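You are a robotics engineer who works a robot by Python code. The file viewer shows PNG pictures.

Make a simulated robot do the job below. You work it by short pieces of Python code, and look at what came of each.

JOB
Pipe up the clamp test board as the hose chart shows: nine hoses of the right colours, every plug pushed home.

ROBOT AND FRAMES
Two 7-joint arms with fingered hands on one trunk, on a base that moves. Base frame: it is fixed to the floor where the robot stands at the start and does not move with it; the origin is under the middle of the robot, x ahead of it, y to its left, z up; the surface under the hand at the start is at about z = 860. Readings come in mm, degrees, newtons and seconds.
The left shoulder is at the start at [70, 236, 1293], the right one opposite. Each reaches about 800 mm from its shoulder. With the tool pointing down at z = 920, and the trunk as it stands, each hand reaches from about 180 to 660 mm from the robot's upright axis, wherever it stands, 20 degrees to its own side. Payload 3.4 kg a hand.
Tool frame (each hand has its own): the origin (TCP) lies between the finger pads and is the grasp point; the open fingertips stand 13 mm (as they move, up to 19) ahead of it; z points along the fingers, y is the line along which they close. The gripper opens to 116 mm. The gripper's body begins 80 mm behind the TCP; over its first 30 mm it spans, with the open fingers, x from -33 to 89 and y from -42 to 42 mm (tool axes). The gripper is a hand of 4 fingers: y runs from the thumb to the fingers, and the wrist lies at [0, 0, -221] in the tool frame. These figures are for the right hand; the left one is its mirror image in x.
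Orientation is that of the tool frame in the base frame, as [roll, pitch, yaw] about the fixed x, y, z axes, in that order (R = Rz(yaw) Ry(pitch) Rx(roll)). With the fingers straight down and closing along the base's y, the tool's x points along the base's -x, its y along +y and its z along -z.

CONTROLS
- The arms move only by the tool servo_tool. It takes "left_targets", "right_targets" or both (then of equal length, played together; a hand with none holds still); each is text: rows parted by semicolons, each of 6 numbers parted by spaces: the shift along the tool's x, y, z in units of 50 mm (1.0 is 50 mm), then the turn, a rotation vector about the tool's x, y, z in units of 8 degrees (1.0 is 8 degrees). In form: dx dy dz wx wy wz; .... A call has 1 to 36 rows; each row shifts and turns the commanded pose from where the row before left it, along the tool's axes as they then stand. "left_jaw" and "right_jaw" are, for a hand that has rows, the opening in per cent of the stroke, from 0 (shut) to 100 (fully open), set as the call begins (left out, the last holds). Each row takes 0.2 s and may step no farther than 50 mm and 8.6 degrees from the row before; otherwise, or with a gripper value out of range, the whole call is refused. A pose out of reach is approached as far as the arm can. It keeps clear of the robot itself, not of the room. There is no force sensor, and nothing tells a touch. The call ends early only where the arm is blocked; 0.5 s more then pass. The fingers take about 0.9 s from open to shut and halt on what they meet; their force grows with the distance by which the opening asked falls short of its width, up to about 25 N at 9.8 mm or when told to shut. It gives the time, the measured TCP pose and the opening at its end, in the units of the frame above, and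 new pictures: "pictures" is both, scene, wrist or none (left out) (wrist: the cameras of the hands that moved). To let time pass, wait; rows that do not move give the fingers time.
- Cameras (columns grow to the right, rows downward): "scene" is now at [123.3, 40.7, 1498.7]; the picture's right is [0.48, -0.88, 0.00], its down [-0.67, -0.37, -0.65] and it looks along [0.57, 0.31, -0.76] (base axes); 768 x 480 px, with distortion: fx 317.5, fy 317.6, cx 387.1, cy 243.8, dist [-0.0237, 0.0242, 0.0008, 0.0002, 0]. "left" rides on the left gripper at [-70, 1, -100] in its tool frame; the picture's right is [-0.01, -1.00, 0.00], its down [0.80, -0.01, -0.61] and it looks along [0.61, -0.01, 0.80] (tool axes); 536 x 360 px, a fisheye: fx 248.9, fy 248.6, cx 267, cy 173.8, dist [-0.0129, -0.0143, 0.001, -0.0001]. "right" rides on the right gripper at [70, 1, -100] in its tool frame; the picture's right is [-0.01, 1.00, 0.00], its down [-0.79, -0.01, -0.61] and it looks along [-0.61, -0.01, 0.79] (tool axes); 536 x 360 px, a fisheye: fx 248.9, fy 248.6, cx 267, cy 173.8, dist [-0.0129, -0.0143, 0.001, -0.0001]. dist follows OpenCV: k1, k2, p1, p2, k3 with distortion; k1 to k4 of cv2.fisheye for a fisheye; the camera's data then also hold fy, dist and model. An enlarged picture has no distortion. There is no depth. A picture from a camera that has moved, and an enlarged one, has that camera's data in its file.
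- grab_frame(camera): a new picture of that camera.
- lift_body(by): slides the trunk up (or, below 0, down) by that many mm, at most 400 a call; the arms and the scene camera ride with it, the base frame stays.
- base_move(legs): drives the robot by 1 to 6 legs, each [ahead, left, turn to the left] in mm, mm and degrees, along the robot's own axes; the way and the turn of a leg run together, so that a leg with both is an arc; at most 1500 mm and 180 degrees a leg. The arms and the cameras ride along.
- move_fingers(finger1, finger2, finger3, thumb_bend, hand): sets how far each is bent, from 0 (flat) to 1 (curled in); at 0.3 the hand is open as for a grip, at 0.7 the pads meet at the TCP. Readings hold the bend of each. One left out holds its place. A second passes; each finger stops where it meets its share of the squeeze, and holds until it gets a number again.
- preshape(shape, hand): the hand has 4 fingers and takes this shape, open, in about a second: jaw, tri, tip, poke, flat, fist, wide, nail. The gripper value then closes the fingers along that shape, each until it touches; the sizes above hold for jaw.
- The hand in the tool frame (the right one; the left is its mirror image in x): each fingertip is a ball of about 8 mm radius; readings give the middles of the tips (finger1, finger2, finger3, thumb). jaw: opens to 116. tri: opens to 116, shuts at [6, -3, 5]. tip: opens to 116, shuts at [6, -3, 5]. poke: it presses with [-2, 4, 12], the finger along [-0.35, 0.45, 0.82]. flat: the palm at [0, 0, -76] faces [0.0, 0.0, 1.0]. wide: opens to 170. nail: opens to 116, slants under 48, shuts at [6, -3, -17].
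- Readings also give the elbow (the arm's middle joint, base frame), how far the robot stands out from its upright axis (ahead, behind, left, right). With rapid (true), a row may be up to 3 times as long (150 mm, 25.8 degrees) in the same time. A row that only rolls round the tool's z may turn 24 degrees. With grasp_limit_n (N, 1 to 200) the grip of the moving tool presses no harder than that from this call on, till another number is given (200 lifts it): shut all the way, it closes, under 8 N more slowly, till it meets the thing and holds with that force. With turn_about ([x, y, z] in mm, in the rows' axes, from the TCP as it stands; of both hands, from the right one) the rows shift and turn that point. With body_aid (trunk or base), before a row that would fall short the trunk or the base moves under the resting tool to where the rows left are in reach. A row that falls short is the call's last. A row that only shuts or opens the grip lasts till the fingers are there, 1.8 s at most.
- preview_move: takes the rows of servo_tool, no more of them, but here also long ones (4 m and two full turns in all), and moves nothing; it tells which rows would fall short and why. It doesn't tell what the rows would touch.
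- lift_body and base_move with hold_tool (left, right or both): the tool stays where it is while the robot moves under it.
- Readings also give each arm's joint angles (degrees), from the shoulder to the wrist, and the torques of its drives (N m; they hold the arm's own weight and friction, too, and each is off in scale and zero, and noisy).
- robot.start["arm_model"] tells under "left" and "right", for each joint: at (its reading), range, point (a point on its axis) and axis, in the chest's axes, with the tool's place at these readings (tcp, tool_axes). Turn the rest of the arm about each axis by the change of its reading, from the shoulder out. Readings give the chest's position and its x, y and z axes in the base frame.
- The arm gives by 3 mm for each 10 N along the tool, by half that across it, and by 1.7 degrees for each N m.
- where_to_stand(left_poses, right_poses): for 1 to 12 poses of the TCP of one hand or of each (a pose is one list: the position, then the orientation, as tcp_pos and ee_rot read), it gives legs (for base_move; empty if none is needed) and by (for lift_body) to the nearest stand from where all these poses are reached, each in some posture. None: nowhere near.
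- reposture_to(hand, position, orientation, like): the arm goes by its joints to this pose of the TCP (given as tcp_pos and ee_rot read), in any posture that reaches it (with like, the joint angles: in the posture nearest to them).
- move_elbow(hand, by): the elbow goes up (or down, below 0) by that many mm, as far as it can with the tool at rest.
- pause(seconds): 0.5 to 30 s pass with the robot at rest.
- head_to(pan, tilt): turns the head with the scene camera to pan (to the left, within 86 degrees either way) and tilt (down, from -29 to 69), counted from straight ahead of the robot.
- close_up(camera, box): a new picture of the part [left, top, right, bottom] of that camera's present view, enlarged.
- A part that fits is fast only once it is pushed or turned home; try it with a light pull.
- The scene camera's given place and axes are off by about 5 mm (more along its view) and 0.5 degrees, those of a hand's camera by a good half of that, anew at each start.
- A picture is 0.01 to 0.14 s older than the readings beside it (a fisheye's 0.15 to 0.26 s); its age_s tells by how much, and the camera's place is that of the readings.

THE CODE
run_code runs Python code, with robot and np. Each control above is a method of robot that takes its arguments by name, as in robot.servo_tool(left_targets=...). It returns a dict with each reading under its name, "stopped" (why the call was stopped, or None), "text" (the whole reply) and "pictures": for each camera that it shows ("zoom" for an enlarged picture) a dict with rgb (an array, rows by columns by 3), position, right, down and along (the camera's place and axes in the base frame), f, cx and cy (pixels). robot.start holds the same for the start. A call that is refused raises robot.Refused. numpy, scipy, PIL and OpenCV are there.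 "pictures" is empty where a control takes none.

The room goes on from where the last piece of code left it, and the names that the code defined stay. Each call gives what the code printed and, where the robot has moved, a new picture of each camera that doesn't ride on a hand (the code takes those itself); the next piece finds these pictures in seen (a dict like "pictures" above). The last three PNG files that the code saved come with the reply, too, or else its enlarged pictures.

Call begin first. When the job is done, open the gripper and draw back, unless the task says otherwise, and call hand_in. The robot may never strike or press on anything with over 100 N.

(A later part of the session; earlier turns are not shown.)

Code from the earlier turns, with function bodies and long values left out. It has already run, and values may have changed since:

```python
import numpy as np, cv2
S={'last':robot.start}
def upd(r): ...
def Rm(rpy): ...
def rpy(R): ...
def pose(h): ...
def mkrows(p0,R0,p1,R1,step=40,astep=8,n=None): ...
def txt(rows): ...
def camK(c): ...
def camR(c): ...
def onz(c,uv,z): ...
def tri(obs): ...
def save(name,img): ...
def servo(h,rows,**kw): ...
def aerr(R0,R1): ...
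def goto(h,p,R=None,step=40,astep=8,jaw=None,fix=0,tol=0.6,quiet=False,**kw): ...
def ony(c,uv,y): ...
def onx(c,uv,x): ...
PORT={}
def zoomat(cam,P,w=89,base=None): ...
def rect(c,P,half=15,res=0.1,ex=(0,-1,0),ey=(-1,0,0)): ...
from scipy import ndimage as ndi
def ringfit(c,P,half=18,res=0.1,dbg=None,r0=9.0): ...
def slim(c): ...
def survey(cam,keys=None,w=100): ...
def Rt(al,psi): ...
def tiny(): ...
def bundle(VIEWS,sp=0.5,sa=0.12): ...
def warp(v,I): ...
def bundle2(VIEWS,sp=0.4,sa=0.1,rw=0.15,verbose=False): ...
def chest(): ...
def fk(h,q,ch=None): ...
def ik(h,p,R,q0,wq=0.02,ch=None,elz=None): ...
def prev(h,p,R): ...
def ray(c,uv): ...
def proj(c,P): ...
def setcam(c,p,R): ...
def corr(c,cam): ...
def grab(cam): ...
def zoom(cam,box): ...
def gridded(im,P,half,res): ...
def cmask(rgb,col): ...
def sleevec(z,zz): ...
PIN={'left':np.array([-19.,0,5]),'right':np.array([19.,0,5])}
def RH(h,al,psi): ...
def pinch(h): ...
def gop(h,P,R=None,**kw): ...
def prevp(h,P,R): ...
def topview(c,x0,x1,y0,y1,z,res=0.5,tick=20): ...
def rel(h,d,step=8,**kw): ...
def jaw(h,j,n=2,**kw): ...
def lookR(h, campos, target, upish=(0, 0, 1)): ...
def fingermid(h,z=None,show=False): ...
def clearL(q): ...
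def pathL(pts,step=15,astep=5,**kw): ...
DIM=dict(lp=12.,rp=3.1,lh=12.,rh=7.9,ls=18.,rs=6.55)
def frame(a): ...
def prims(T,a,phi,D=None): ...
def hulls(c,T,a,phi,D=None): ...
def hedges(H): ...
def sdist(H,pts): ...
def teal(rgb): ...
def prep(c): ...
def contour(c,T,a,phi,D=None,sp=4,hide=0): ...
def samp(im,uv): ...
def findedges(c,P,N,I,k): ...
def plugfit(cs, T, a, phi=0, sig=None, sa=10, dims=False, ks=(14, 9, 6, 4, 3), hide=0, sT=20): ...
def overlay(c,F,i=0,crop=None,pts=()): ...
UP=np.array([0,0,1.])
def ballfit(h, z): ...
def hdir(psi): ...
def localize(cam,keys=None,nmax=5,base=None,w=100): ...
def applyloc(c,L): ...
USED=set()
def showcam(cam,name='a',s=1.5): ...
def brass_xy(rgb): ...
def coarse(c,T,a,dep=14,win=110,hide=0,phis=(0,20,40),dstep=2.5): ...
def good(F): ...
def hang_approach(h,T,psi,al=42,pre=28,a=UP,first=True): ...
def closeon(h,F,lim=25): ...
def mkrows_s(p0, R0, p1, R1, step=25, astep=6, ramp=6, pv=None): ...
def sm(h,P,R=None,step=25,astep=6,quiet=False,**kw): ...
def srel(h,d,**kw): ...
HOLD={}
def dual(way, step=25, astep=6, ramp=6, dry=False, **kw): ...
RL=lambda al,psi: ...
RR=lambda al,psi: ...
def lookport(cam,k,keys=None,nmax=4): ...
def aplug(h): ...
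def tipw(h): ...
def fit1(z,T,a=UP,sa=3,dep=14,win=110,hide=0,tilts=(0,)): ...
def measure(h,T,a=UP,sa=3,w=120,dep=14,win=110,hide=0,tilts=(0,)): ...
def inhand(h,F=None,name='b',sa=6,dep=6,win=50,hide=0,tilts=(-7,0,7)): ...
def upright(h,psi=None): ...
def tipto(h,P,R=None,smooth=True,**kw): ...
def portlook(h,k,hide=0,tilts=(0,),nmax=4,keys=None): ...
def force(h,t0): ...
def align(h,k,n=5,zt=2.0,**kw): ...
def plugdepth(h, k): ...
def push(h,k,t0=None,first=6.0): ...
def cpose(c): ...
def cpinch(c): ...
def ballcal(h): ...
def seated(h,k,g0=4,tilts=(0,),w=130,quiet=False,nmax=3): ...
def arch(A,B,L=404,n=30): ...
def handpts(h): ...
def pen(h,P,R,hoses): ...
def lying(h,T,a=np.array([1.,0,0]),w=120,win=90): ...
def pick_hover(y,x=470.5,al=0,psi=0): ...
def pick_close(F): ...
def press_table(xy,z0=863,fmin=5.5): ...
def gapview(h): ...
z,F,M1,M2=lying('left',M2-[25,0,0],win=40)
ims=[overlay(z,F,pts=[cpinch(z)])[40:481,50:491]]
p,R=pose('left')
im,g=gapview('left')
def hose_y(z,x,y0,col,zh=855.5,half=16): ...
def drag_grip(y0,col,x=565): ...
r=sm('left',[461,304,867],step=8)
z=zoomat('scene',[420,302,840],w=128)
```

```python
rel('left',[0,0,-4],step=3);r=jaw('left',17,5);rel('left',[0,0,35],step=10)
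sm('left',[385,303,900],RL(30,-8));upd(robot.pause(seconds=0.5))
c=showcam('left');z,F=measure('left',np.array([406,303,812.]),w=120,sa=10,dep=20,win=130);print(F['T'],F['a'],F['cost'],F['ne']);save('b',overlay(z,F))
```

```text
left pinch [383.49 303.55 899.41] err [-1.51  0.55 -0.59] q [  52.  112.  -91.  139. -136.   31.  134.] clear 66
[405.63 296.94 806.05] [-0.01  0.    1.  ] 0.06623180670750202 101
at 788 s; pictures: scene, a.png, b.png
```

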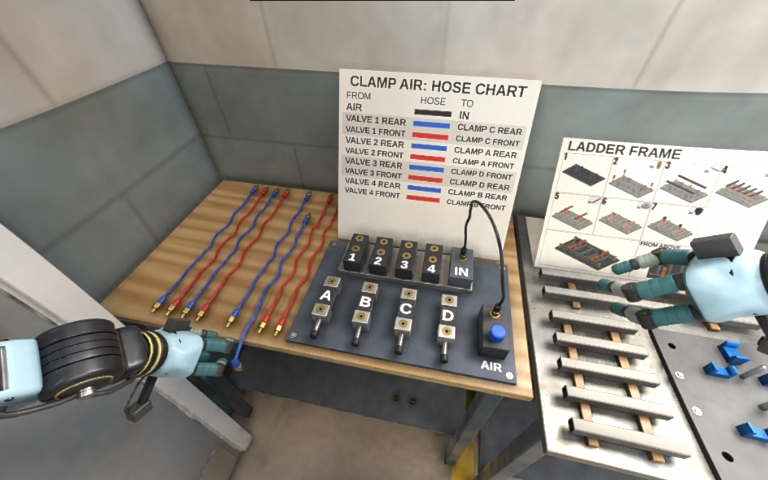

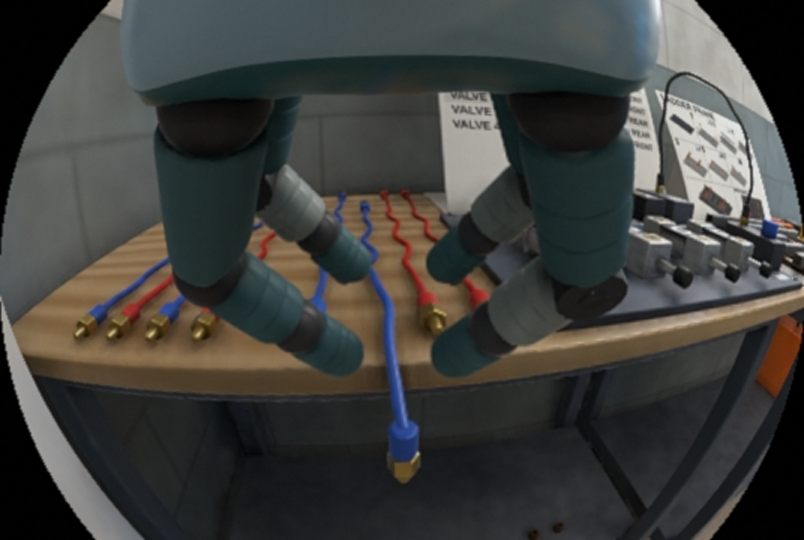

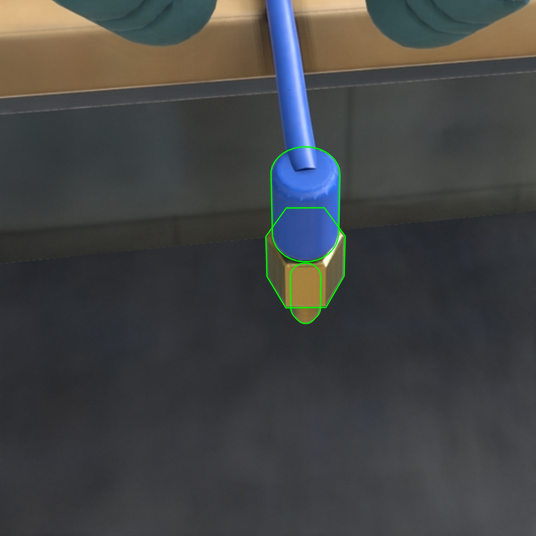

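```python
SG=26.5
def hang_approach(h,T,psi,al=42,pre=24,a=UP,first=True,deep=2.5,up=10,jw=26,nmin=90):
    R=RH(h,al,psi);d=hdir(psi);lat=hdir(psi+90);ims=[]
    if first:
        r=sm(h,T+a*SG-pre*d+[0,0,up],R,step=12,quiet=True,**{h+'_jaw':jw});upd(robot.pause(seconds=0.6))
        z,F=measure(h,T,a,w=110,sa=5,dep=10);print('pre',F['T'],F['a'],'cost %.2f'%F['cost'],F['ne'])
        ims=[overlay(z,F,crop=(300,460))]
        if F['cost']>0.45 or F['ne']<nmin: save('a',np.hstack(ims));return None,F
        T,a=F['T'],F['a'];rel(h,T+a*SG+deep*d-cpinch(z),step=6)
    res=False
    for it in range(6):
        upd(robot.pause(seconds=0.6))
        z,F=measure(h,T,a,sa=5,dep=6,win=70);T,a=F['T'],F['a'];e=T+a*SG-cpinch(z);e3=np.array([e@d,e@lat,e[2]])
        print('ahead,left,up',e3,'cost %.2f'%F['cost'],F['ne'],a)
        if F['cost']>0.45 or F['ne']<nmin: break
        if abs(e3[0]+deep)<1.3 and abs(e3[1])<1.6 and abs(e3[2])<2.0: res=True;break
        rel(h,(e+deep*d)*0.85)
    ims.append(overlay(z,F,crop=(400,460),pts=[cpinch(z)]));save('a',np.hstack(ims));return res,F
def inhand(h,F=None,name='b',sa=6,dep=6,win=50,hide=0,tilts=(-7,0,7)):
    p,R=pose(h)
    if F is not None: T,a=F['T'],F['a']
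    else: T,a=p+R@HOLD[h][0],R@HOLD[h][1]
    z,F2=measure(h,T,a,sa=sa,dep=dep,win=win,hide=hide,tilts=tilts);p,R=cpose(z);Tt,a=R.T@(F2['T']-p),R.T@F2['a']
    if F2['cost']<0.5: HOLD[h]=(Tt,a)
    s=(PIN[h]-Tt)@a;o=Tt+s*a-PIN[h];fw=np.cross(a,[0,1,0]);fw*=np.sign(fw[2])
    print(h,'in hand: angle %.1f side %.1f s %.1f out %.1f lat %.1f'%(np.degrees(np.arctan2(abs(a[0]),-a[2])),np.degrees(a[1]),s,o@fw,o[1]),'cost %.2f'%F2['cost'],F2['ne'])
    if name: save(name,overlay(z,F2,crop=(400,460)))
    return z,F2
def closeon(h,F,lim=200):
    r=jaw(h,17,3);r=jaw(h,0,1,grasp_limit_n=lim);r=upd(robot.pause(seconds=1.0));print(r[h+'_width'],r[h+'_fingertips'])
    z,F2=inhand(h,F,dep=8,win=80);return F2
def idle_open(h,b=0.56): return upd(robot.move_fingers(hand=h,finger2=b,finger3=b))
ok,F=hang_approach('left',F['T'],-6,a=F['a'],al=40)
if ok: F2=closeon('left',F)
```

```text
pre [406.39 297.19 803.79] [-0.01  0.    1.  ] cost 0.17 172
ahead,left,up [13.6  -0.82 -9.78] cost 0.15 167 [-0.01  0.    1.  ]
ahead,left,up [ 8.5  -0.05 -8.09] cost 0.16 174 [-0.02  0.    1.  ]
ahead,left,up [ 4.56 -1.52 -6.3 ] cost 0.17 181 [-0.01  0.    1.  ]
ahead,left,up [ 1.99 -1.96 -4.44] cost 0.15 184 [-0.01  0.    1.  ]
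ahead,left,up [-1.72 -0.54 -3.03] cost 0.30 193 [-0.01  0.    1.  ]
ahead,left,up [-1.63 -0.55 -3.18] cost 0.27 191 [-0.01  0.    1.  ]
at 799 s; pictures: scene, a.png
```

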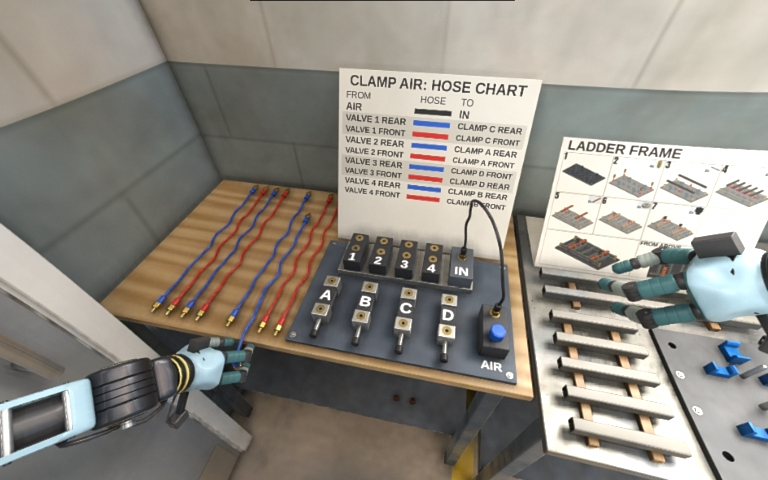

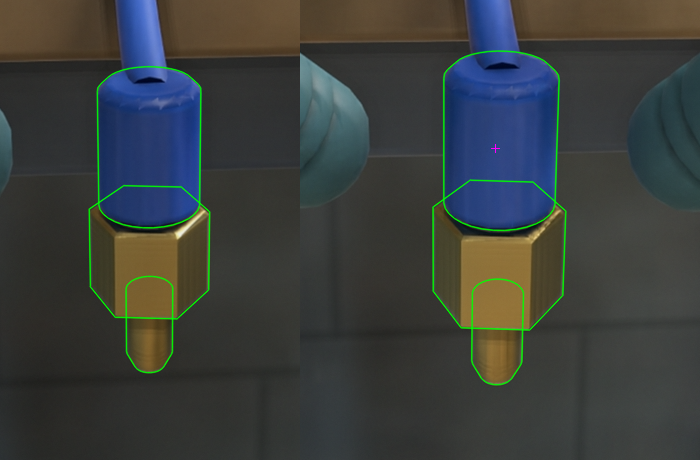

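```python
r=S['last'];print(pinch('left'),r['left_joint angles'],r['left_joint torques'],r['left_fingertips'],r['left_elbow'],r['chest position'])
p0,R0=pose('left');print(robot.preview_move(left_targets=txt(mkrows(p0,R0,p0+[0,0,-3],R0)))['text'])
c=showcam('left')
```

```text
[407.62 298.06 832.06] [100.6, 107.4, -147.8, 128.4, -165.1, 26.5, 147.8] [0.4, -1.56, 3.35, 2.09, -0.47, -0.38, -0.02] [[-19.0, 23.4, 4.0], [19.6, 22.9, 5.2], [18.8, -23.5, 4.2], [-18.5, -23.3, 3.7]] [64.5, 432.2, 1200.1] [56.5, -70.1, 1235.4]
every row is in reach
left fingertips at the last pose, as now bent (base frame): [[404.0, 274.0, 828.0], [434.0, 271.0, 851.0], [438.0, 317.0, 851.0], [410.0, 320.0, 827.0]]
at 799 s; pictures: scene, a.png
```

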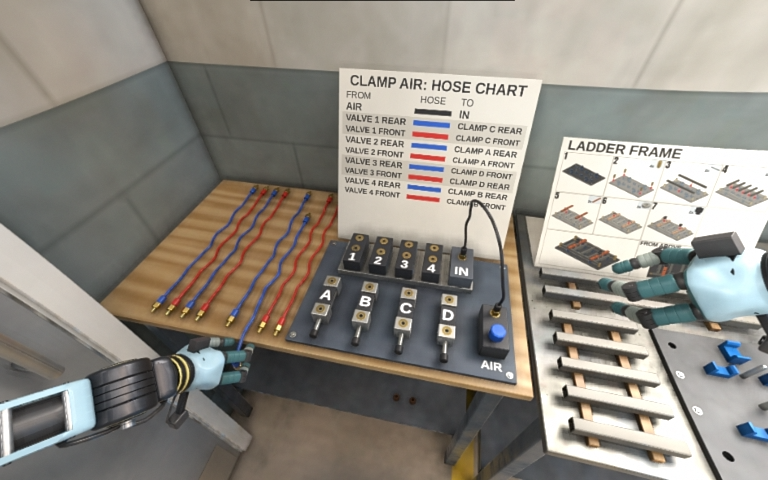

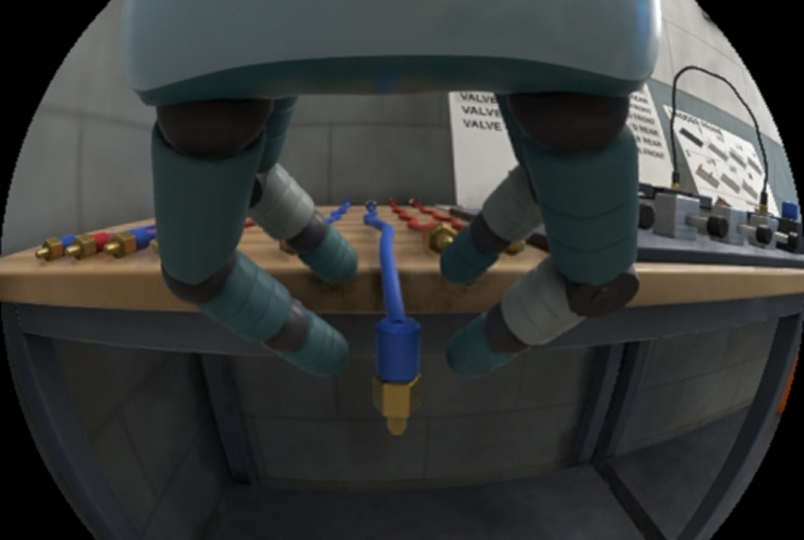

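```python
F2=closeon('left',F);r=idle_open('left');print(r['left_fingertips'])
for P,R in [([400,298,870],RL(40,-6)),([470,300,1000],RL(40,-15))]:
    p0,R0=pose('left');print(robot.preview_move(left_targets=txt(mkrows(p0,R0,np.array(P)-R@PIN['left'],R,20,5)))['text'][:300])
for elz in [1200,1150,1100,1050,1000]:
    q,e=ik('left',*pose('left'),[40,50,-60,125,-160,60,160],elz=elz);print(np.round(q),round(e,2),fk('left',q)[2][3])
```

```text
3.7 [[-18.7, 12.0, 3.9], [19.0, 7.2, 6.3], [18.5, -8.7, 6.0], [-17.7, -10.5, 2.8]]
left in hand: angle 35.9 side 2.4 s 33.1 out 3.6 lat 0.7 cost 0.48 117
[[-18.7, 12.0, 3.9], [19.1, 20.3, 4.6], [19.6, -19.5, 3.1], [-18.0, -11.5, 4.0]]
every row is in reach
left fingertips at the last pose, as now bent (base frame): [[397.0, 285.0, 869.0], [425.0, 273.0, 892.0], [429.0, 313.0, 893.0], [400.0, 308.0, 869.0]]
every row is in reach
left fingertips at the last pose, as now bent (base frame): [[464.0, 288.0, 999.0], [491.0, 271.0, 1023.0], [501.0, 310.0, 1023.0], [471.0, 310.0, 999.0]]
[  99.  106. -146.  128. -163.   26.  147.] 1.68 [  68.37  431.44 1203.36]
[  99.  106. -146.  128. -163.   26.  147.] 1.68 [  68.29  431.42 1203.34]
[  99.  106. -146.  128. -163.   26.  147.] 1.68 [  68.2   431.4  1203.32]
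[  99.  106. -146.  128. -163.   26.  147.] 1.68 [  68.11  431.38 1203.3 ]
[  99.  106. -146.  128. -163.   26.  147.] 1.69 [  68.02  431.36 1203.28]
at 805 s; pictures: scene, b.png
```

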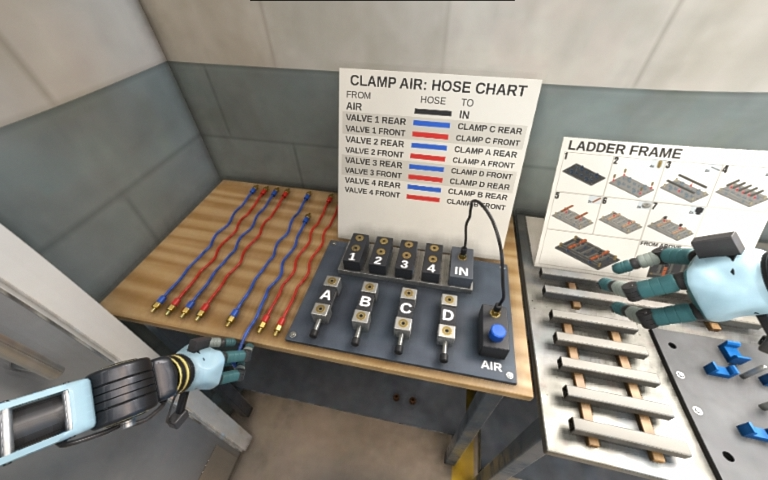

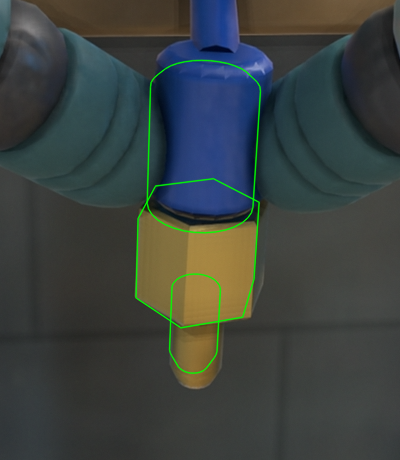

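```python
dual([([404,298,875],None,None,None),([470,300,1000],RL(35,-20),None,None)],step=15)
upd(robot.pause(seconds=0.5));z,F=inhand('left',dep=8,win=60,tilts=(-10,0,10),sa=10)
```

```text
max span 680 rows 18
L [467.7  301.75 998.26] [-2.3   1.75 -1.74] [ 86. 107. -96. 131. -98.  47.  95.] clear 61 
R [ 496.96 -327.75 1080.95] [-0.1  0.   0. ] [ 76.  92. -70. 127. -75.  56.  72.]
left in hand: angle 41.9 side 1.7 s 27.7 out -2.2 lat 0.8 cost 0.11 135
at 809 s; pictures: scene, b.png
```

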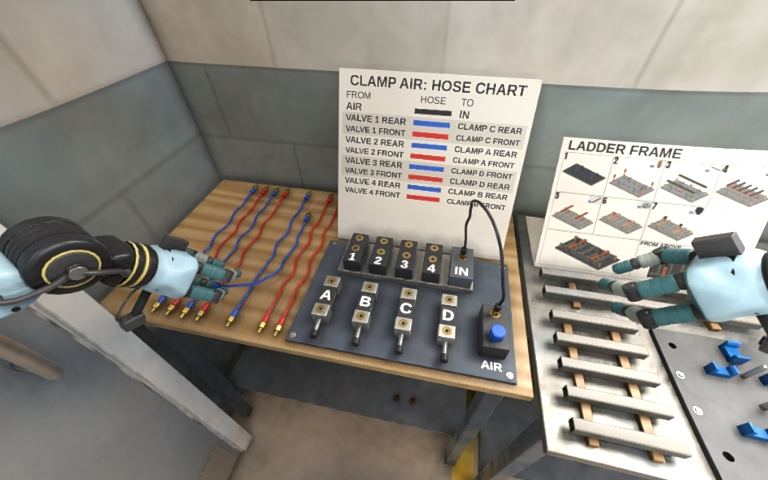

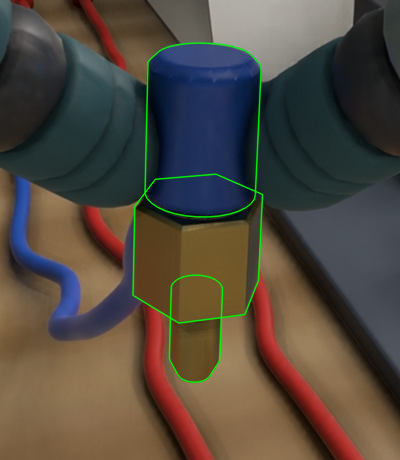

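```python
def to_station(ST,y0):
    dual([([560,y0,1160],RL(35,-20),None,None),([570,y0,1290],RL(35,-25),None,None),([570,y0,1325],RL(35,-25),None,None)],step=15)
    sm('left',[ST[0]-3,ST[1]+2,1322],RL(35,-30),step=10)
ST=np.array([462,214,852.])
to_station(ST,300)
dual([(None,None,[440,-100,1060],RR(38,48)),(None,None,ST+[0,0,85]-62*hdir(48),RR(38,48))],step=30,right_jaw=30)
upd(robot.pause(seconds=0.5))
z,F=measure('right',ST+[0,0,38],w=130,sa=5,dep=20,win=140);print(F['T'],F['a'],'%.2f'%F['cost'],F['ne']);save('a',overlay(z,F))
z,F1=inhand('left')
```

```text
max span 677 rows 29
L [ 569.91  297.14 1323.9 ] [-0.09 -2.86 -1.1 ] [115.  63. -69.  81. -83. 100.  88.] clear 49 
R [ 496.96 -327.85 1080.95] [ 0.  -0.1  0. ] [ 75.  92. -70. 127. -75.  56.  72.]
left pinch [ 460.45  217.58 1323.34] err [1.45 1.58 1.34] q [120.  73. -66. 108. -69. 101. 105.] clear 56
max span 598 rows 23
L [ 459.76  218.75 1321.81] [-0.69  1.16 -1.53] [120.  73. -66. 109. -69. 101. 106.] clear 54 
R [421.68 167.09 934.86] [ 1.17 -0.84 -2.14] [  67.  -10.  -93.   91. -144.   69.  149.]
[479.66 201.48 891.66] [-0.02 -0.01  1.  ] 0.17 114
left in hand: angle 44.1 side 1.6 s 28.1 out -2.2 lat 0.5 cost 0.19 136
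at 832 s; pictures: scene, a.png, b.png
```

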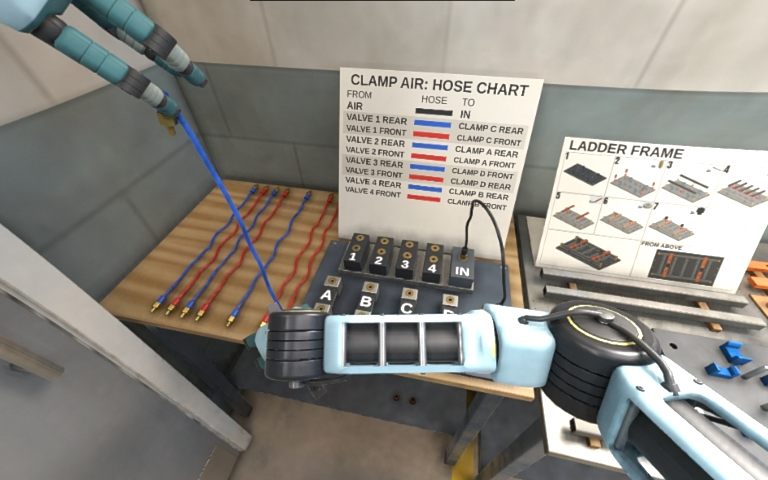

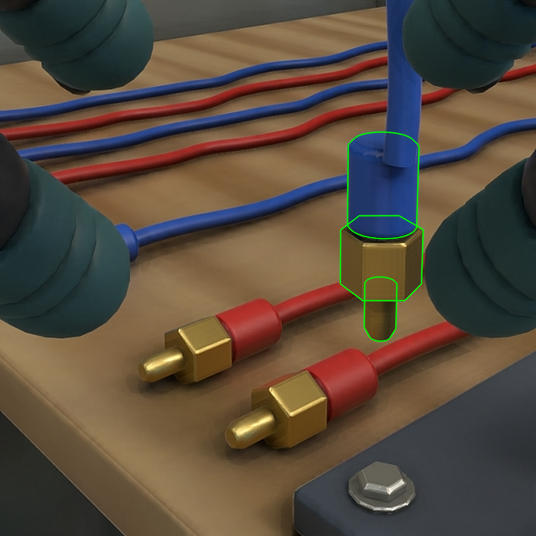

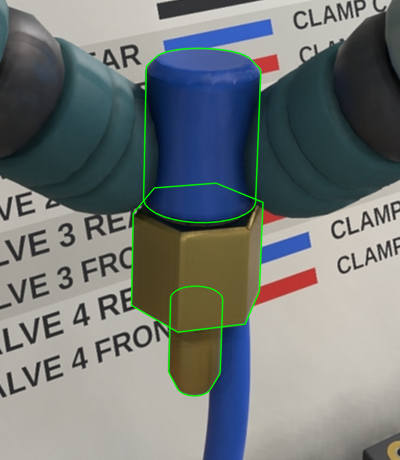

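```python
def swing(h,T,n=5,w=140):
    Ts=[]
    for i in range(n):
        r=upd(robot.servo_tool(**{h+'_targets':';'.join(['0 0 0 0 0 0']*(1+(i*2)%5))}))
        z=zoomat(h,T+[0,0,20],w=w);T1,ph,mx=coarse(z,T,UP,dep=24,win=150,phis=(0,30),dstep=4);F=plugfit([z],T1,UP,phi=ph,sa=3,ks=(8,5,3))
        print(' ',r['clock'],F['T'],'%.2f'%F['cost'],F['ne'])
        if F['cost']<0.45: Ts.append(F['T'])
    Ts=np.array(Ts);return (Ts.max(0)+Ts.min(0))/2,(Ts.max(0)-Ts.min(0))/2
m,amp=swing('right',np.array([465,214,891.]),6);print(m,amp,pinch('left'));tiny()
```

```text
834.0 [476.11 198.33 891.84] 0.13 111
  835.0 [475.61 198.14 891.71] 0.11 112
  836.5 [474.84 197.8  891.81] 0.08 113
  837.0 [473.05 198.53 891.7 ] 0.09 115
  838.0 [473.74 198.49 891.75] 0.06 114
  838.5 [473.99 197.97 891.77] 0.08 114
[474.58 198.16 891.77] [1.53 0.37 0.07] [ 459.76  218.75 1321.81]
at 839 s; pictures: scene, t.png
```

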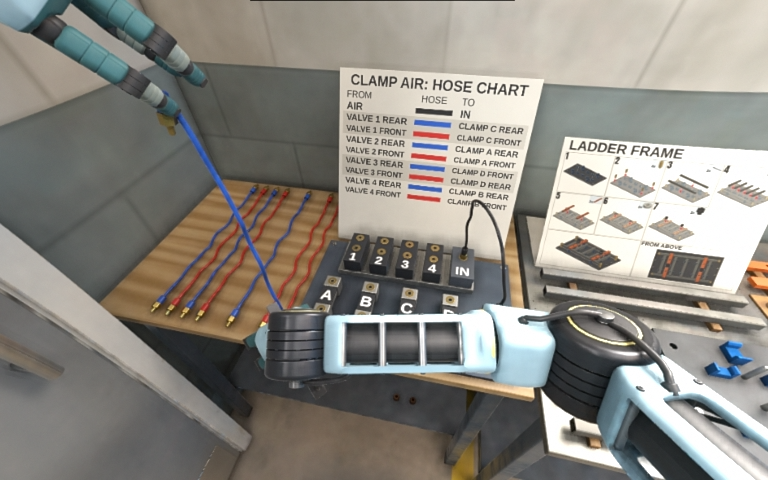

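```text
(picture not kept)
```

```python
ok,F=hang_approach('right',m,48,al=40)
if ok: F2=closeon('right',F);r=idle_open('right')
```

```text
pre [474.93 199.42 889.87] [-0.01 -0.01  1.  ] cost 0.20 183
ahead,left,up [-2.21  0.54  0.65] cost 0.20 207 [-0.01 -0.01  1.  ]
4.6 [[18.8, 13.6, 4.9], [-18.8, 4.9, 4.8], [-19.4, -4.8, 4.5], [19.4, -9.8, 5.0]]
right in hand: angle 39.5 side 1.7 s 25.0 out -2.9 lat 1.6 cost 0.20 157
at 849 s; pictures: scene, a.png, b.png
```

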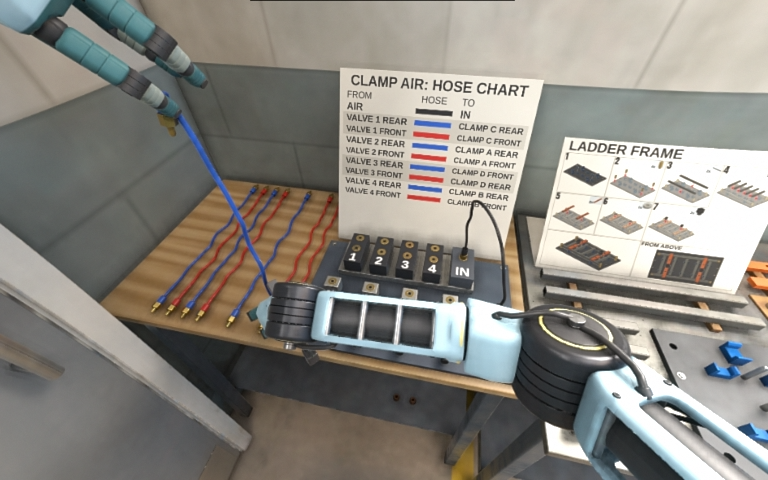

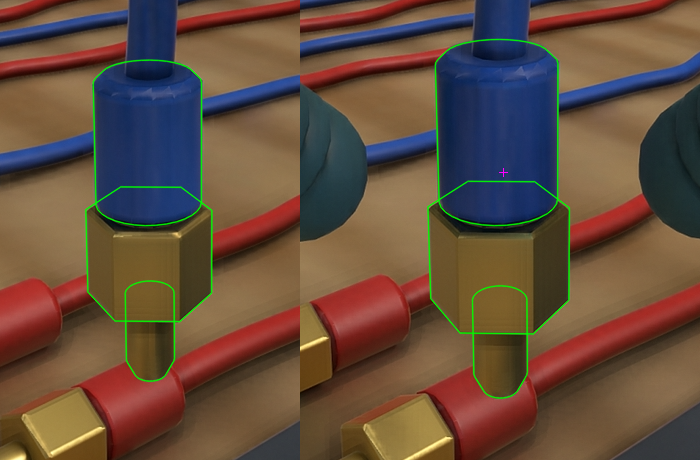

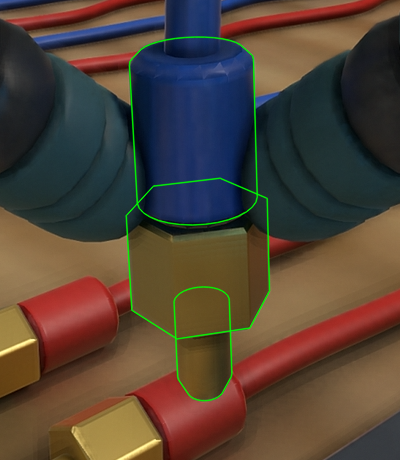

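```python
def portlook(h,k,hide=0,tilts=(0,),nmax=3,keys=None):
    b0=grab(h);L=localize(h,base=b0,nmax=nmax,keys=keys);p,R=cpose(b0)
    T,a=p+R@HOLD[h][0],R@HOLD[h][1]
    z=zoomat(h,T+a*15,w=130,base=b0);F=fit1(z,T,a,sa=3,dep=2.5,win=30,hide=hide,tilts=tilts)
    if F['cost']<0.4: HOLD[h]=(R.T@(F['T']-p),R.T@F['a'])
    tw=L['p0']+L['dp']+L['dR']@(F['T']-L['p0']);e=tw-PORT[k];F['L']=L
    Pk=L['p0']+L['dR'].T@(PORT[k]-L['p0']-L['dp'])
    im=overlay(z,F,pts=[Pk,np.r_[F['T'][:2],Pk[2]]])
    print('tip-port',e,'axis',F['a'],'cost %.2f'%F['cost'],F['ne'],L['keys'],'res %.2f'%(L['res'] or 0))
    return e,im,F
def hover(h,k,psi,z1=35):
    tipto(h,PORT[k]+[0,0,z1],upright(h,psi),step=15);upd(robot.pause(seconds=0.5))
    z,F=inhand(h,name=None,tilts=(-6,0,6))
    if F['cost']>0.5: save('a',overlay(z,F));raise RuntimeError('fit')
    tipto(h,PORT[k]+[0,0,7],upright(h,psi),step=6)
    return align(h,k)
dual([(None,None,[476,200,965],None),([610,160,1285],RL(35,-30),[585,70,965],RR(40,18))],step=15)
ok,e,F=hover('right','BR',18)
```

```text
max span 406 rows 20
L [ 610.03  158.6  1286.44] [ 0.03 -1.4   1.44] [112.  51. -74.  88. -83.  88. 101.] clear 69 
R [586.59  69.99 966.55] [ 1.59 -0.01  1.55] [  72.   -2.  -86.   80. -146.   74.  158.]
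right pinch [595.48  59.14 955.8 ] err [-0.7  -0.07 -0.28] q [  71.    1.  -86.   81. -145.   71.  158.] 
right in hand: angle 38.6 side 0.9 s 25.1 out -2.6 lat 0.9 cost 0.14 148
right pinch [595.52  59.9  927.72] err [-0.21  0.17 -0.47] q [  69.   -0.  -87.   77. -146.   69.  157.] 
tip-port [-0.27 -0.71  7.09] axis [ 0.01 -0.    1.  ] cost 0.31 130 ['BR', 'CR', 'AF'] res 0.03
tip-port [-0.19  0.21  1.82] axis [0.02 0.   1.  ] cost 0.26 133 ['BR', 'CR', 'AF'] res 0.01
at 861 s; pictures: scene, a.png
```

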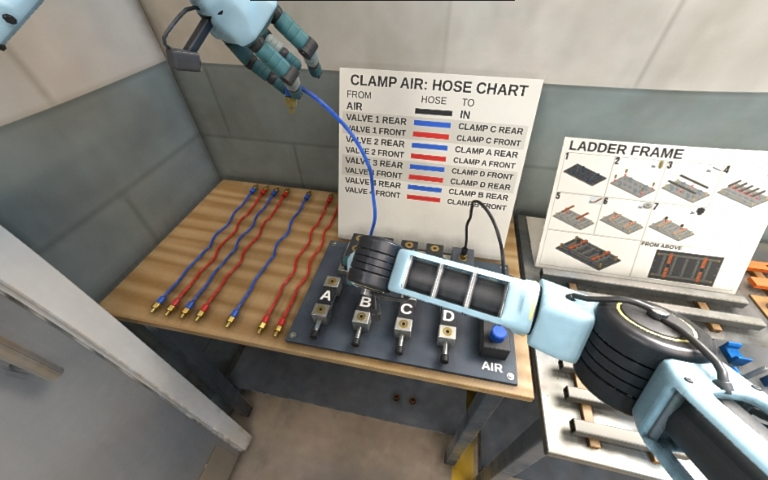

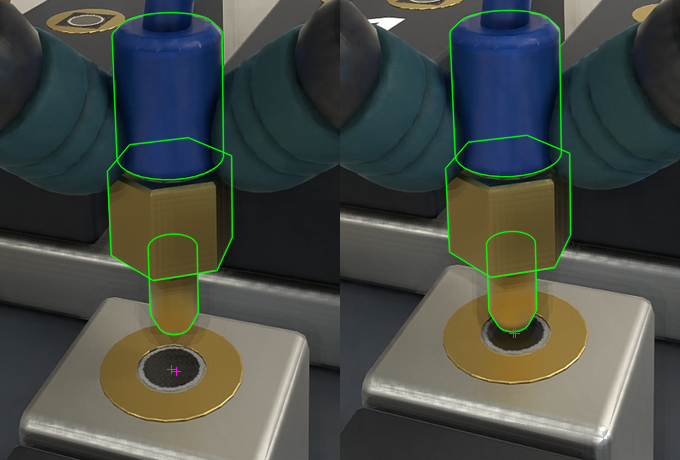

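```python
def push(h,k,e,fmax=16.5):
    t0=np.array(S['last'][h+'_joint torques']);S['t0']=t0;ims=[];g=e[2]+DIM['lp'];home=False;lat=np.zeros(2);s0=None
    for i,dz in enumerate([e[2]+5.0,4.5,3,2.5,2,2,2,2]):
        rel(h,np.r_[lat,-dz],step=2);upd(robot.pause(seconds=0.5))
        z,F=seated(h,k,max(g-dz*(0.8 if i<1 else 0.5),0),quiet=True,nmax=2);g=F['gap'];f=force(h,t0);ims.append(overlay(z,F)[20:480,100:440])
        s=F['pin'][2]-g+DIM['lp'];s0=s0 or s
        print('down %.1f gap %.1f s %.1f'%(dz,g,s),'foot',F['foot'][:2],'axis',F['a'][:2],'pinch',F['pin'][:2],'force',f,'cost %.2f'%F['cost'],F['ne'])
        if F['cost']>0.5: print('BAD FIT');break
        if g>9.8: print('NOT IN');break
        if g<0.9: home=True;break
        if f[2]>fmax or s<s0-4: break
        lat=np.clip(-F['a'][:2]*15,-1.2,1.2)*(np.hypot(*F['a'][:2])>0.04)
    save('a',np.hstack([ims[0]]+ims[-2:] if len(ims)>2 else ims));return home,f,g
def settle(h,k,pull=True):
    # press to about 12 N, unload, pull about 5 N, unload
    t0=S['t0'];f=force(h,t0)
    if f[2]<9: rel(h,[0,0,-min((11-f[2])*0.5,4)],step=2);upd(robot.pause(seconds=0.5));f=force(h,t0)
    print('pressed',f[2].round(1))
    rel(h,[0,0,f[2]*0.42+2.2],step=2);upd(robot.pause(seconds=0.5));f=force(h,t0)
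    if f[2]>-3: rel(h,[0,0,min((f[2]+5)*0.42,3)],step=2);upd(robot.pause(seconds=0.5));f=force(h,t0)
    z,F=seated(h,k,0,nmax=2);print('pull',f[2].round(1));save('b',overlay(z,F)[20:480,100:440])
    rel(h,[0,0,f[2]*0.35],step=2);return F['gap']<0.9 and f[2]<-2.5
home,f,g=push('right','BR',e)
if home: print(settle('right','BR'))
```

```text
down 6.8 gap 8.3 s 25.2 foot [-0.82 -0.32] axis [-0.01 -0.01] pinch [ 2.17 -0.06] force [-0.5   0.33  4.27] cost 0.24 101
down 4.5 gap 5.7 s 24.7 foot [-1.04 -0.36] axis [-0.01  0.  ] pinch [ 1.92 -0.02] force [-0.27  0.5   8.14] cost 0.22 99
down 3.0 gap 4.8 s 24.7 foot [-0.99 -0.27] axis [-0.01  0.01] pinch [2.22 0.04] force [-0.62  0.41 11.05] cost 0.19 100
down 2.5 gap 2.3 s 24.7 foot [-0.95 -0.33] axis [-0.    0.01] pinch [ 2.43 -0.03] force [-1.8  -0.38  9.94] cost 0.18 103
down 2.0 gap 0.8 s 24.5 foot [-1.17 -0.25] axis [-0.02  0.02] pinch [1.73 0.31] force [-0.63 -1.44 10.63] cost 0.21 100
pressed 10.6
BR gap 0.8 foot [-0.91 -0.34  1.41] axis [ 0.01 -0.    1.  ] cost 0.30 102 ['CR', 'AF'] pinch [ 2.62 -0.15 15.73]
pull -5.2
True
at 872 s; pictures: scene, a.png, b.png
```

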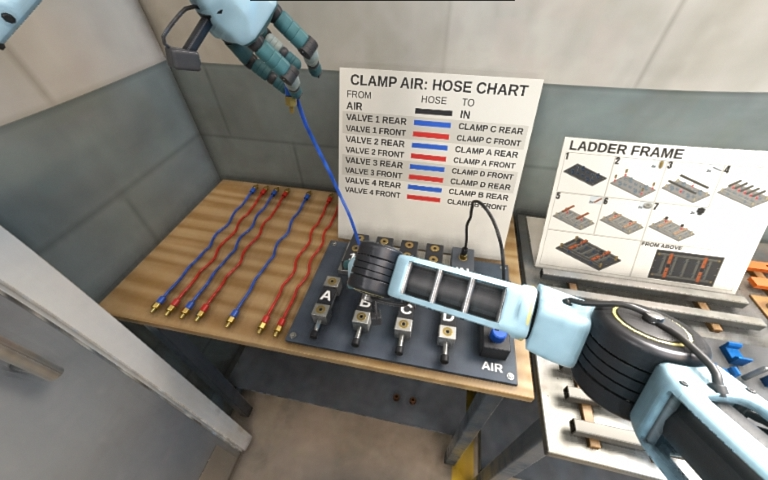

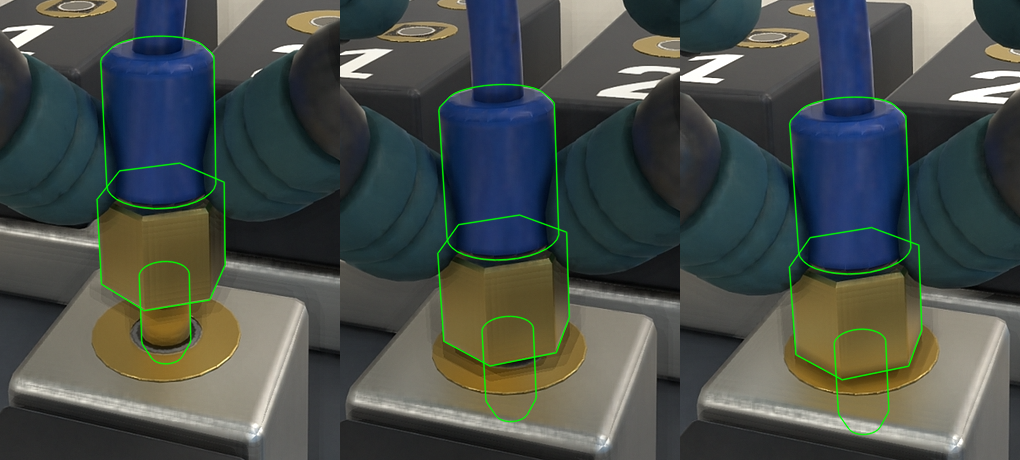

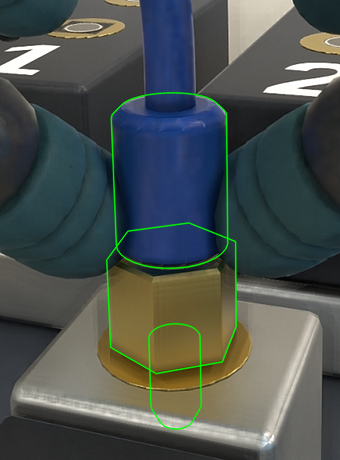

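```python
ims=[]
for dz in [5.5,2,1.5]:
    rel('right',[0,0,-dz],step=2);upd(robot.pause(seconds=0.5));z,F=seated('right','BR',0,nmax=2);f=force('right',S['t0']);print(f);ims.append(overlay(z,F)[20:480,100:440])
    if f[2]>15: break
save('a',np.hstack(ims))
```

```text
BR gap 0.8 foot [-1.14 -0.25  1.52] axis [-0.01  0.    1.  ] cost 0.23 100 ['CR', 'AF'] pinch [ 1.87  0.49 14.27]
[-1.19 -0.85  9.21]
BR gap 0.6 foot [-1.26 -0.29  1.4 ] axis [-0.02  0.01  1.  ] cost 0.26 104 ['CR', 'AF'] pinch [ 1.83  0.23 14.37]
[-1.58 -1.11 12.94]
BR gap 0.6 foot [-1.27 -0.3   1.35] axis [-0.03  0.    1.  ] cost 0.23 100 ['CR', 'AF'] pinch [ 1.56  0.13 14.26]
[ 0.04  0.2  12.39]
at 875 s; pictures: scene, a.png
```

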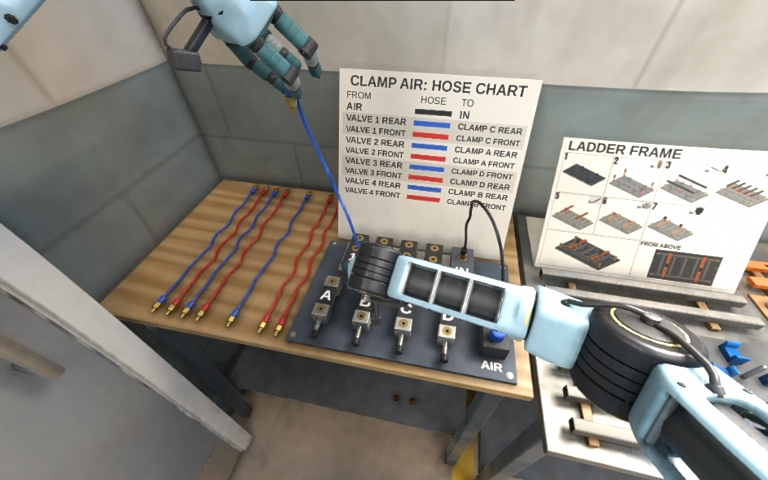

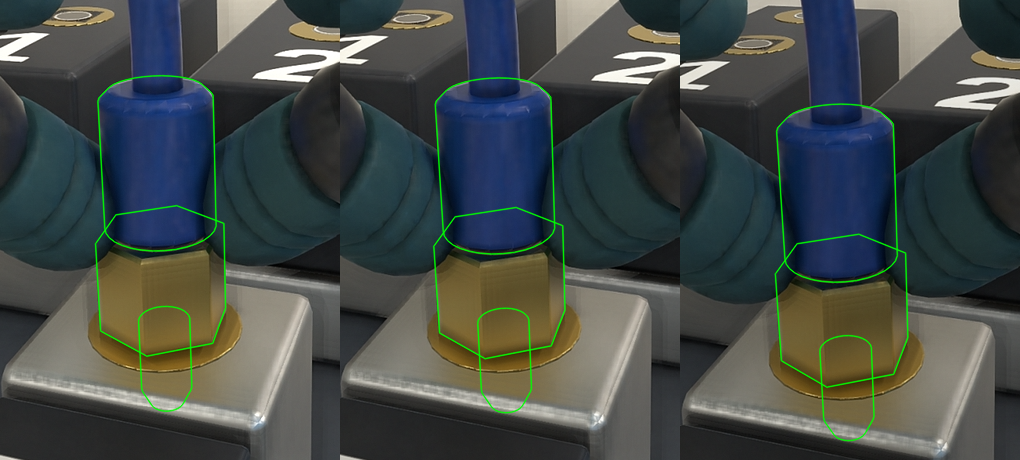

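```python
ims=[]
for dz in [2,1.5]:
    rel('right',[0,0,-dz],step=2);upd(robot.pause(seconds=0.5));z,F=seated('right','BR',0,nmax=2);f=force('right',S['t0']);print(f);ims.append(overlay(z,F)[20:480,100:440])
    if f[2]>17 or F['gap']<-0.2: break
save('a',np.hstack(ims))
```

```text
BR gap 0.5 foot [-1.16 -0.29  1.18] axis [-0.04  0.    1.  ] cost 0.27 104 ['CR', 'AF'] pinch [ 1.08  0.58 13.37]
[-1.89 -2.58 17.27]
at 877 s; pictures: scene, a.png
```

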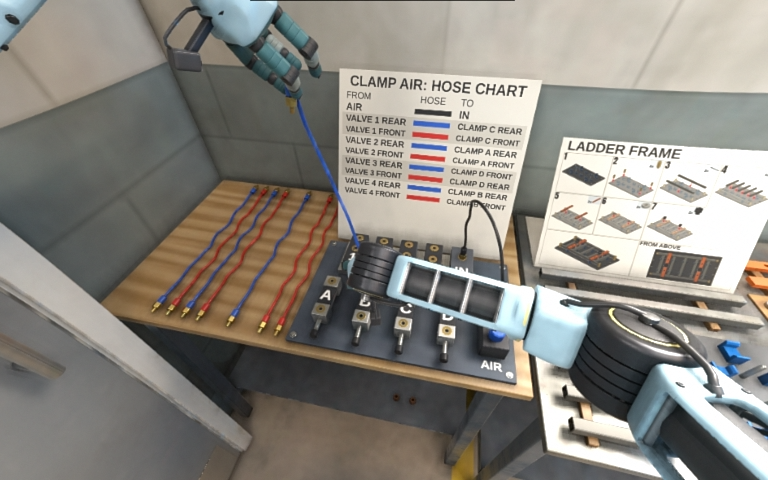

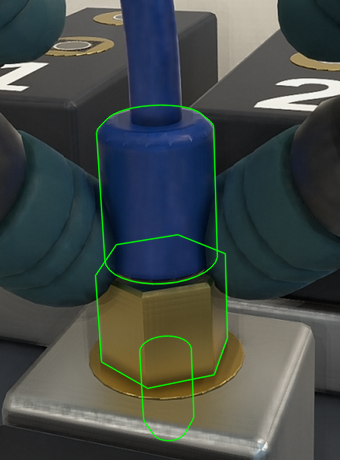

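```python
def toppush(h,k,g0,fmax=24,fhome=20):
    r=jaw(h,21,5);upd(robot.pause(seconds=0.5));z,F=seated(h,k,g0,nmax=2);ims=[overlay(z,F)[20:480,100:440]]
    g=F['gap'];tgt=np.r_[F['a'][:2]*30,g+39.5]
    rel(h,tgt-F['pin'],step=6)
    for it in range(4):
        upd(robot.pause(seconds=0.5));z,F=seated(h,k,g,nmax=2,quiet=True);d=tgt-F['pin'];print('  top off',d)
        if np.hypot(*d[:2])<1.3 and d[2]<2.5: break
        rel(h,d*0.9,step=3)
    r=jaw(h,4,5);upd(robot.pause(seconds=0.5));t0=np.array(S['last'][h+'_joint torques']);S['t0']=t0
    for dz in [6-d[2],4,3,3,2.5,2.5,2.5,2,2]:
        rel(h,[0,0,-dz],step=2);upd(robot.pause(seconds=0.5));z,F=seated(h,k,max(g-1.5,0),nmax=2,quiet=True);f=force(h,t0);g=F['gap']
        print('  gap %.1f'%g,'pinch',F['pin'],'force',f,'cost %.2f'%F['cost'])
        if (g<0.9 and f[2]>fhome) or f[2]>fmax or F['pin'][2]<g+27: break
    ims.append(overlay(z,F)[20:480,100:440])
    rel(h,[0,0,f[2]*0.45+4],step=3);r=jaw(h,24,5);upd(robot.pause(seconds=0.5));z,F=seated(h,k,0,nmax=2);ims.append(overlay(z,F)[20:480,100:440]);save('a',np.hstack(ims));return F['gap']
rel('right',[0,0,7.5],step=2);toppush('right','BR',0.5)
```

```text
BR gap 0.5 foot [-1.22 -0.47  1.3 ] axis [-0.03 -0.01  1.  ] cost 0.14 160 ['CR', 'AF'] pinch [ 3.03  0.27 11.5 ]
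  top off [ 0.5  -0.58 -1.17]
  gap -2.5 pinch [-1.77 -0.44 36.02] force [ 0.32 -0.43  3.47] cost 0.37
  gap -2.4 pinch [-2.2   0.13 34.14] force [-1.04 -1.19 10.09] cost 0.37
  gap -2.4 pinch [-2.03 -0.3  33.64] force [ 0.02  0.68 14.16] cost 0.36
  gap -2.4 pinch [-2.5  -0.34 32.79] force [ 0.7   0.54 18.83] cost 0.37
  gap -1.1 pinch [-3.71 -0.26 31.73] force [-2.76 -1.17 21.32] cost 0.35
BR gap 0.6 foot [-1.48 -0.48  1.78] axis [-0.03 -0.01  1.  ] cost 0.21 136 ['CR', 'AF'] pinch [-1.64  0.13 33.56]
at 895 s; pictures: scene, a.png
```

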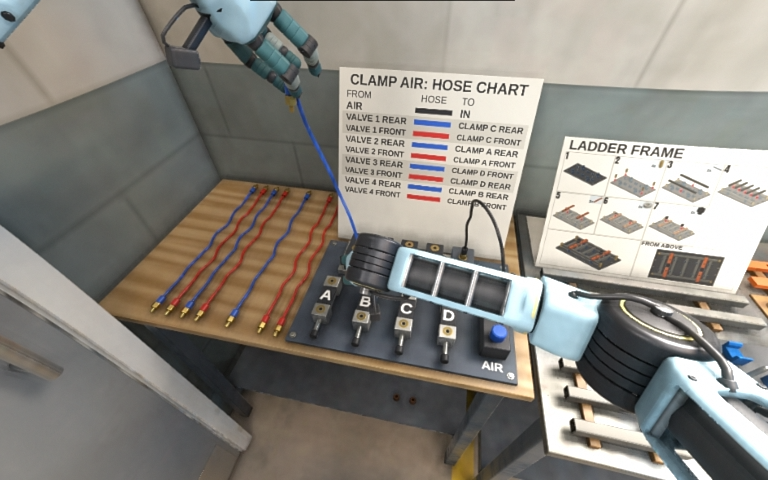

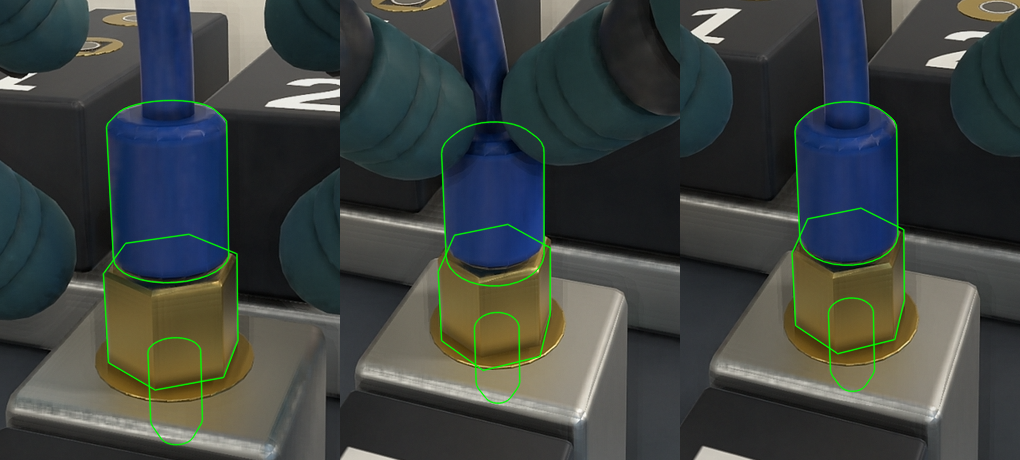

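```python
USED.add('BR')
SCALE={'right':1.009,'left':1.0}
def portlook(h,k,hide=0,tilts=(0,),nmax=3,keys=None):
    b0=grab(h);L=localize(h,base=b0,nmax=nmax,keys=keys);p,R=cpose(b0)
    T,a=p+R@HOLD[h][0],R@HOLD[h][1]
    z=zoomat(h,T+a*15,w=130,base=b0);F=fit1(z,T,a,sa=3,dep=2.5,win=30,hide=hide,tilts=tilts)
    if F['cost']<0.4: HOLD[h]=(R.T@(F['T']-p),R.T@F['a'])
    Tc=L['p0']+SCALE[h]*(F['T']-L['p0'])
    tw=L['p0']+L['dp']+L['dR']@(Tc-L['p0']);e=tw-PORT[k];F['L']=L
    Pk=L['p0']+L['dR'].T@(PORT[k]-L['p0']-L['dp'])
    im=overlay(z,F,pts=[Pk,np.r_[Tc[:2],Pk[2]]])
    print('tip-port',e,'axis',F['a'],'cost %.2f'%F['cost'],F['ne'],L['keys'],'res %.2f'%(L['res'] or 0))
    return e,im,F
srel('right',-75*hdir(18)+[0,0,35],step=12)
dual([(None,None,[440,-60,1020],RR(40,35)),([650,90,1240],RL(40,-15),[440,-330,1060],RR(40,50))],step=25)
dual([([700,-20,1100],RL(42,-5),None,None),([716,-66,1000],RL(44,0),None,None)],step=15)
c=showcam('left')
```

```text
right pinch [519.72  37.88 965.43] err [-0.57  0.78  0.7 ] q [  70.    7.  -87.  101. -146.   83.  166.] 
max span 503 rows 22
PREVIEW right hand would fall short: row 12, 13, 14, 15, 16, 17, 18, 19, 21 (row 12: joint 4 at its end (1 is at the shoulder); short by 25.0 mm and 1.0 degrees; another posture of the arm reaches the last pose; with body_aid the robot looks for a place from which the rows are in reach)
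left fingertips at the last pose, as now bent (base frame): [[645.0, 77.0, 1241.0], [672.0, 61.0, 1264.0], [682.0, 99.0, 1265.0], [652.0, 99.0, 1241.0]]
right fingertips at the last pose, as now bent (base frame): [[423.
Traceback (most recent call last):
  File "code114", line 16, in <module>
    dual([(None,None,[440,-60,1020],RR(40,35)),([650,90,1240],RL(40,-15),[440,-330,1060],RR(40,50))],step=25)
    ~~~~^^^^^^^^^^^^^^^^^^^^^^^^^^^^^^^^^^^^^^^^^^^^^^^^^^^^^^^^^^^^^^^^^^^^^^^^^^^^^^^^^^^^^^^^^^^^^^^^^^^^^
  File "code58", line 23, in dual
    if 'short' in tx or 'in reach' not in tx: print('PREVIEW',tx[:500]);raise RuntimeError('reach')
                                                                        ^^^^^^^^^^^^^^^^^^^^^^^^^^^
RuntimeError: reach
at 898 s; pictures: scene
```

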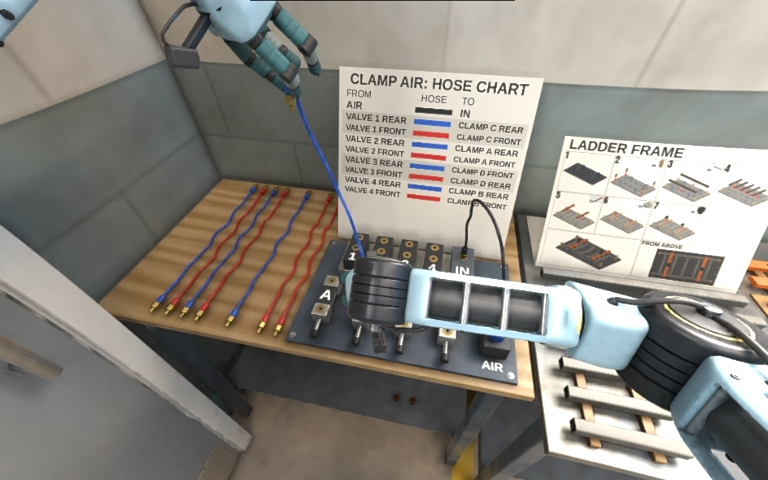

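```python
PARK=np.array([490,-340,1040.])
dual([(None,None,[470,-50,1000],RR(38,45)),(None,None,[470,-200,1020],RR(36,60)),([650,90,1240],RL(40,-15),PARK,RR(38,58))],step=25)
dual([([700,-20,1100],RL(42,-5),None,None),([716,-66,1000],RL(44,0),None,None)],step=15)
c=showcam('left')
```

```text
max span 500 rows 22
L [ 649.65   91.53 1240.  ] [-0.35  1.53  0.  ] [108.  43. -80.  93. -99.  79. 126.] clear 101 
R [ 491.1  -341.05 1039.74] [ 1.1  -1.05 -0.26] [ 71.  91. -72. 123. -71.  56.  57.]
max span 502 rows 25
L [ 716.32  -67.31 1000.36] [ 0.32 -1.31  0.36] [  89.    9.  -98.   70. -131.   64.  164.] clear 263 
R [ 491.   -341.15 1039.64] [-0.1 -0.1 -0.1] [ 72.  91. -72. 123. -71.  56.  57.]
at 909 s; pictures: scene, a.png
```

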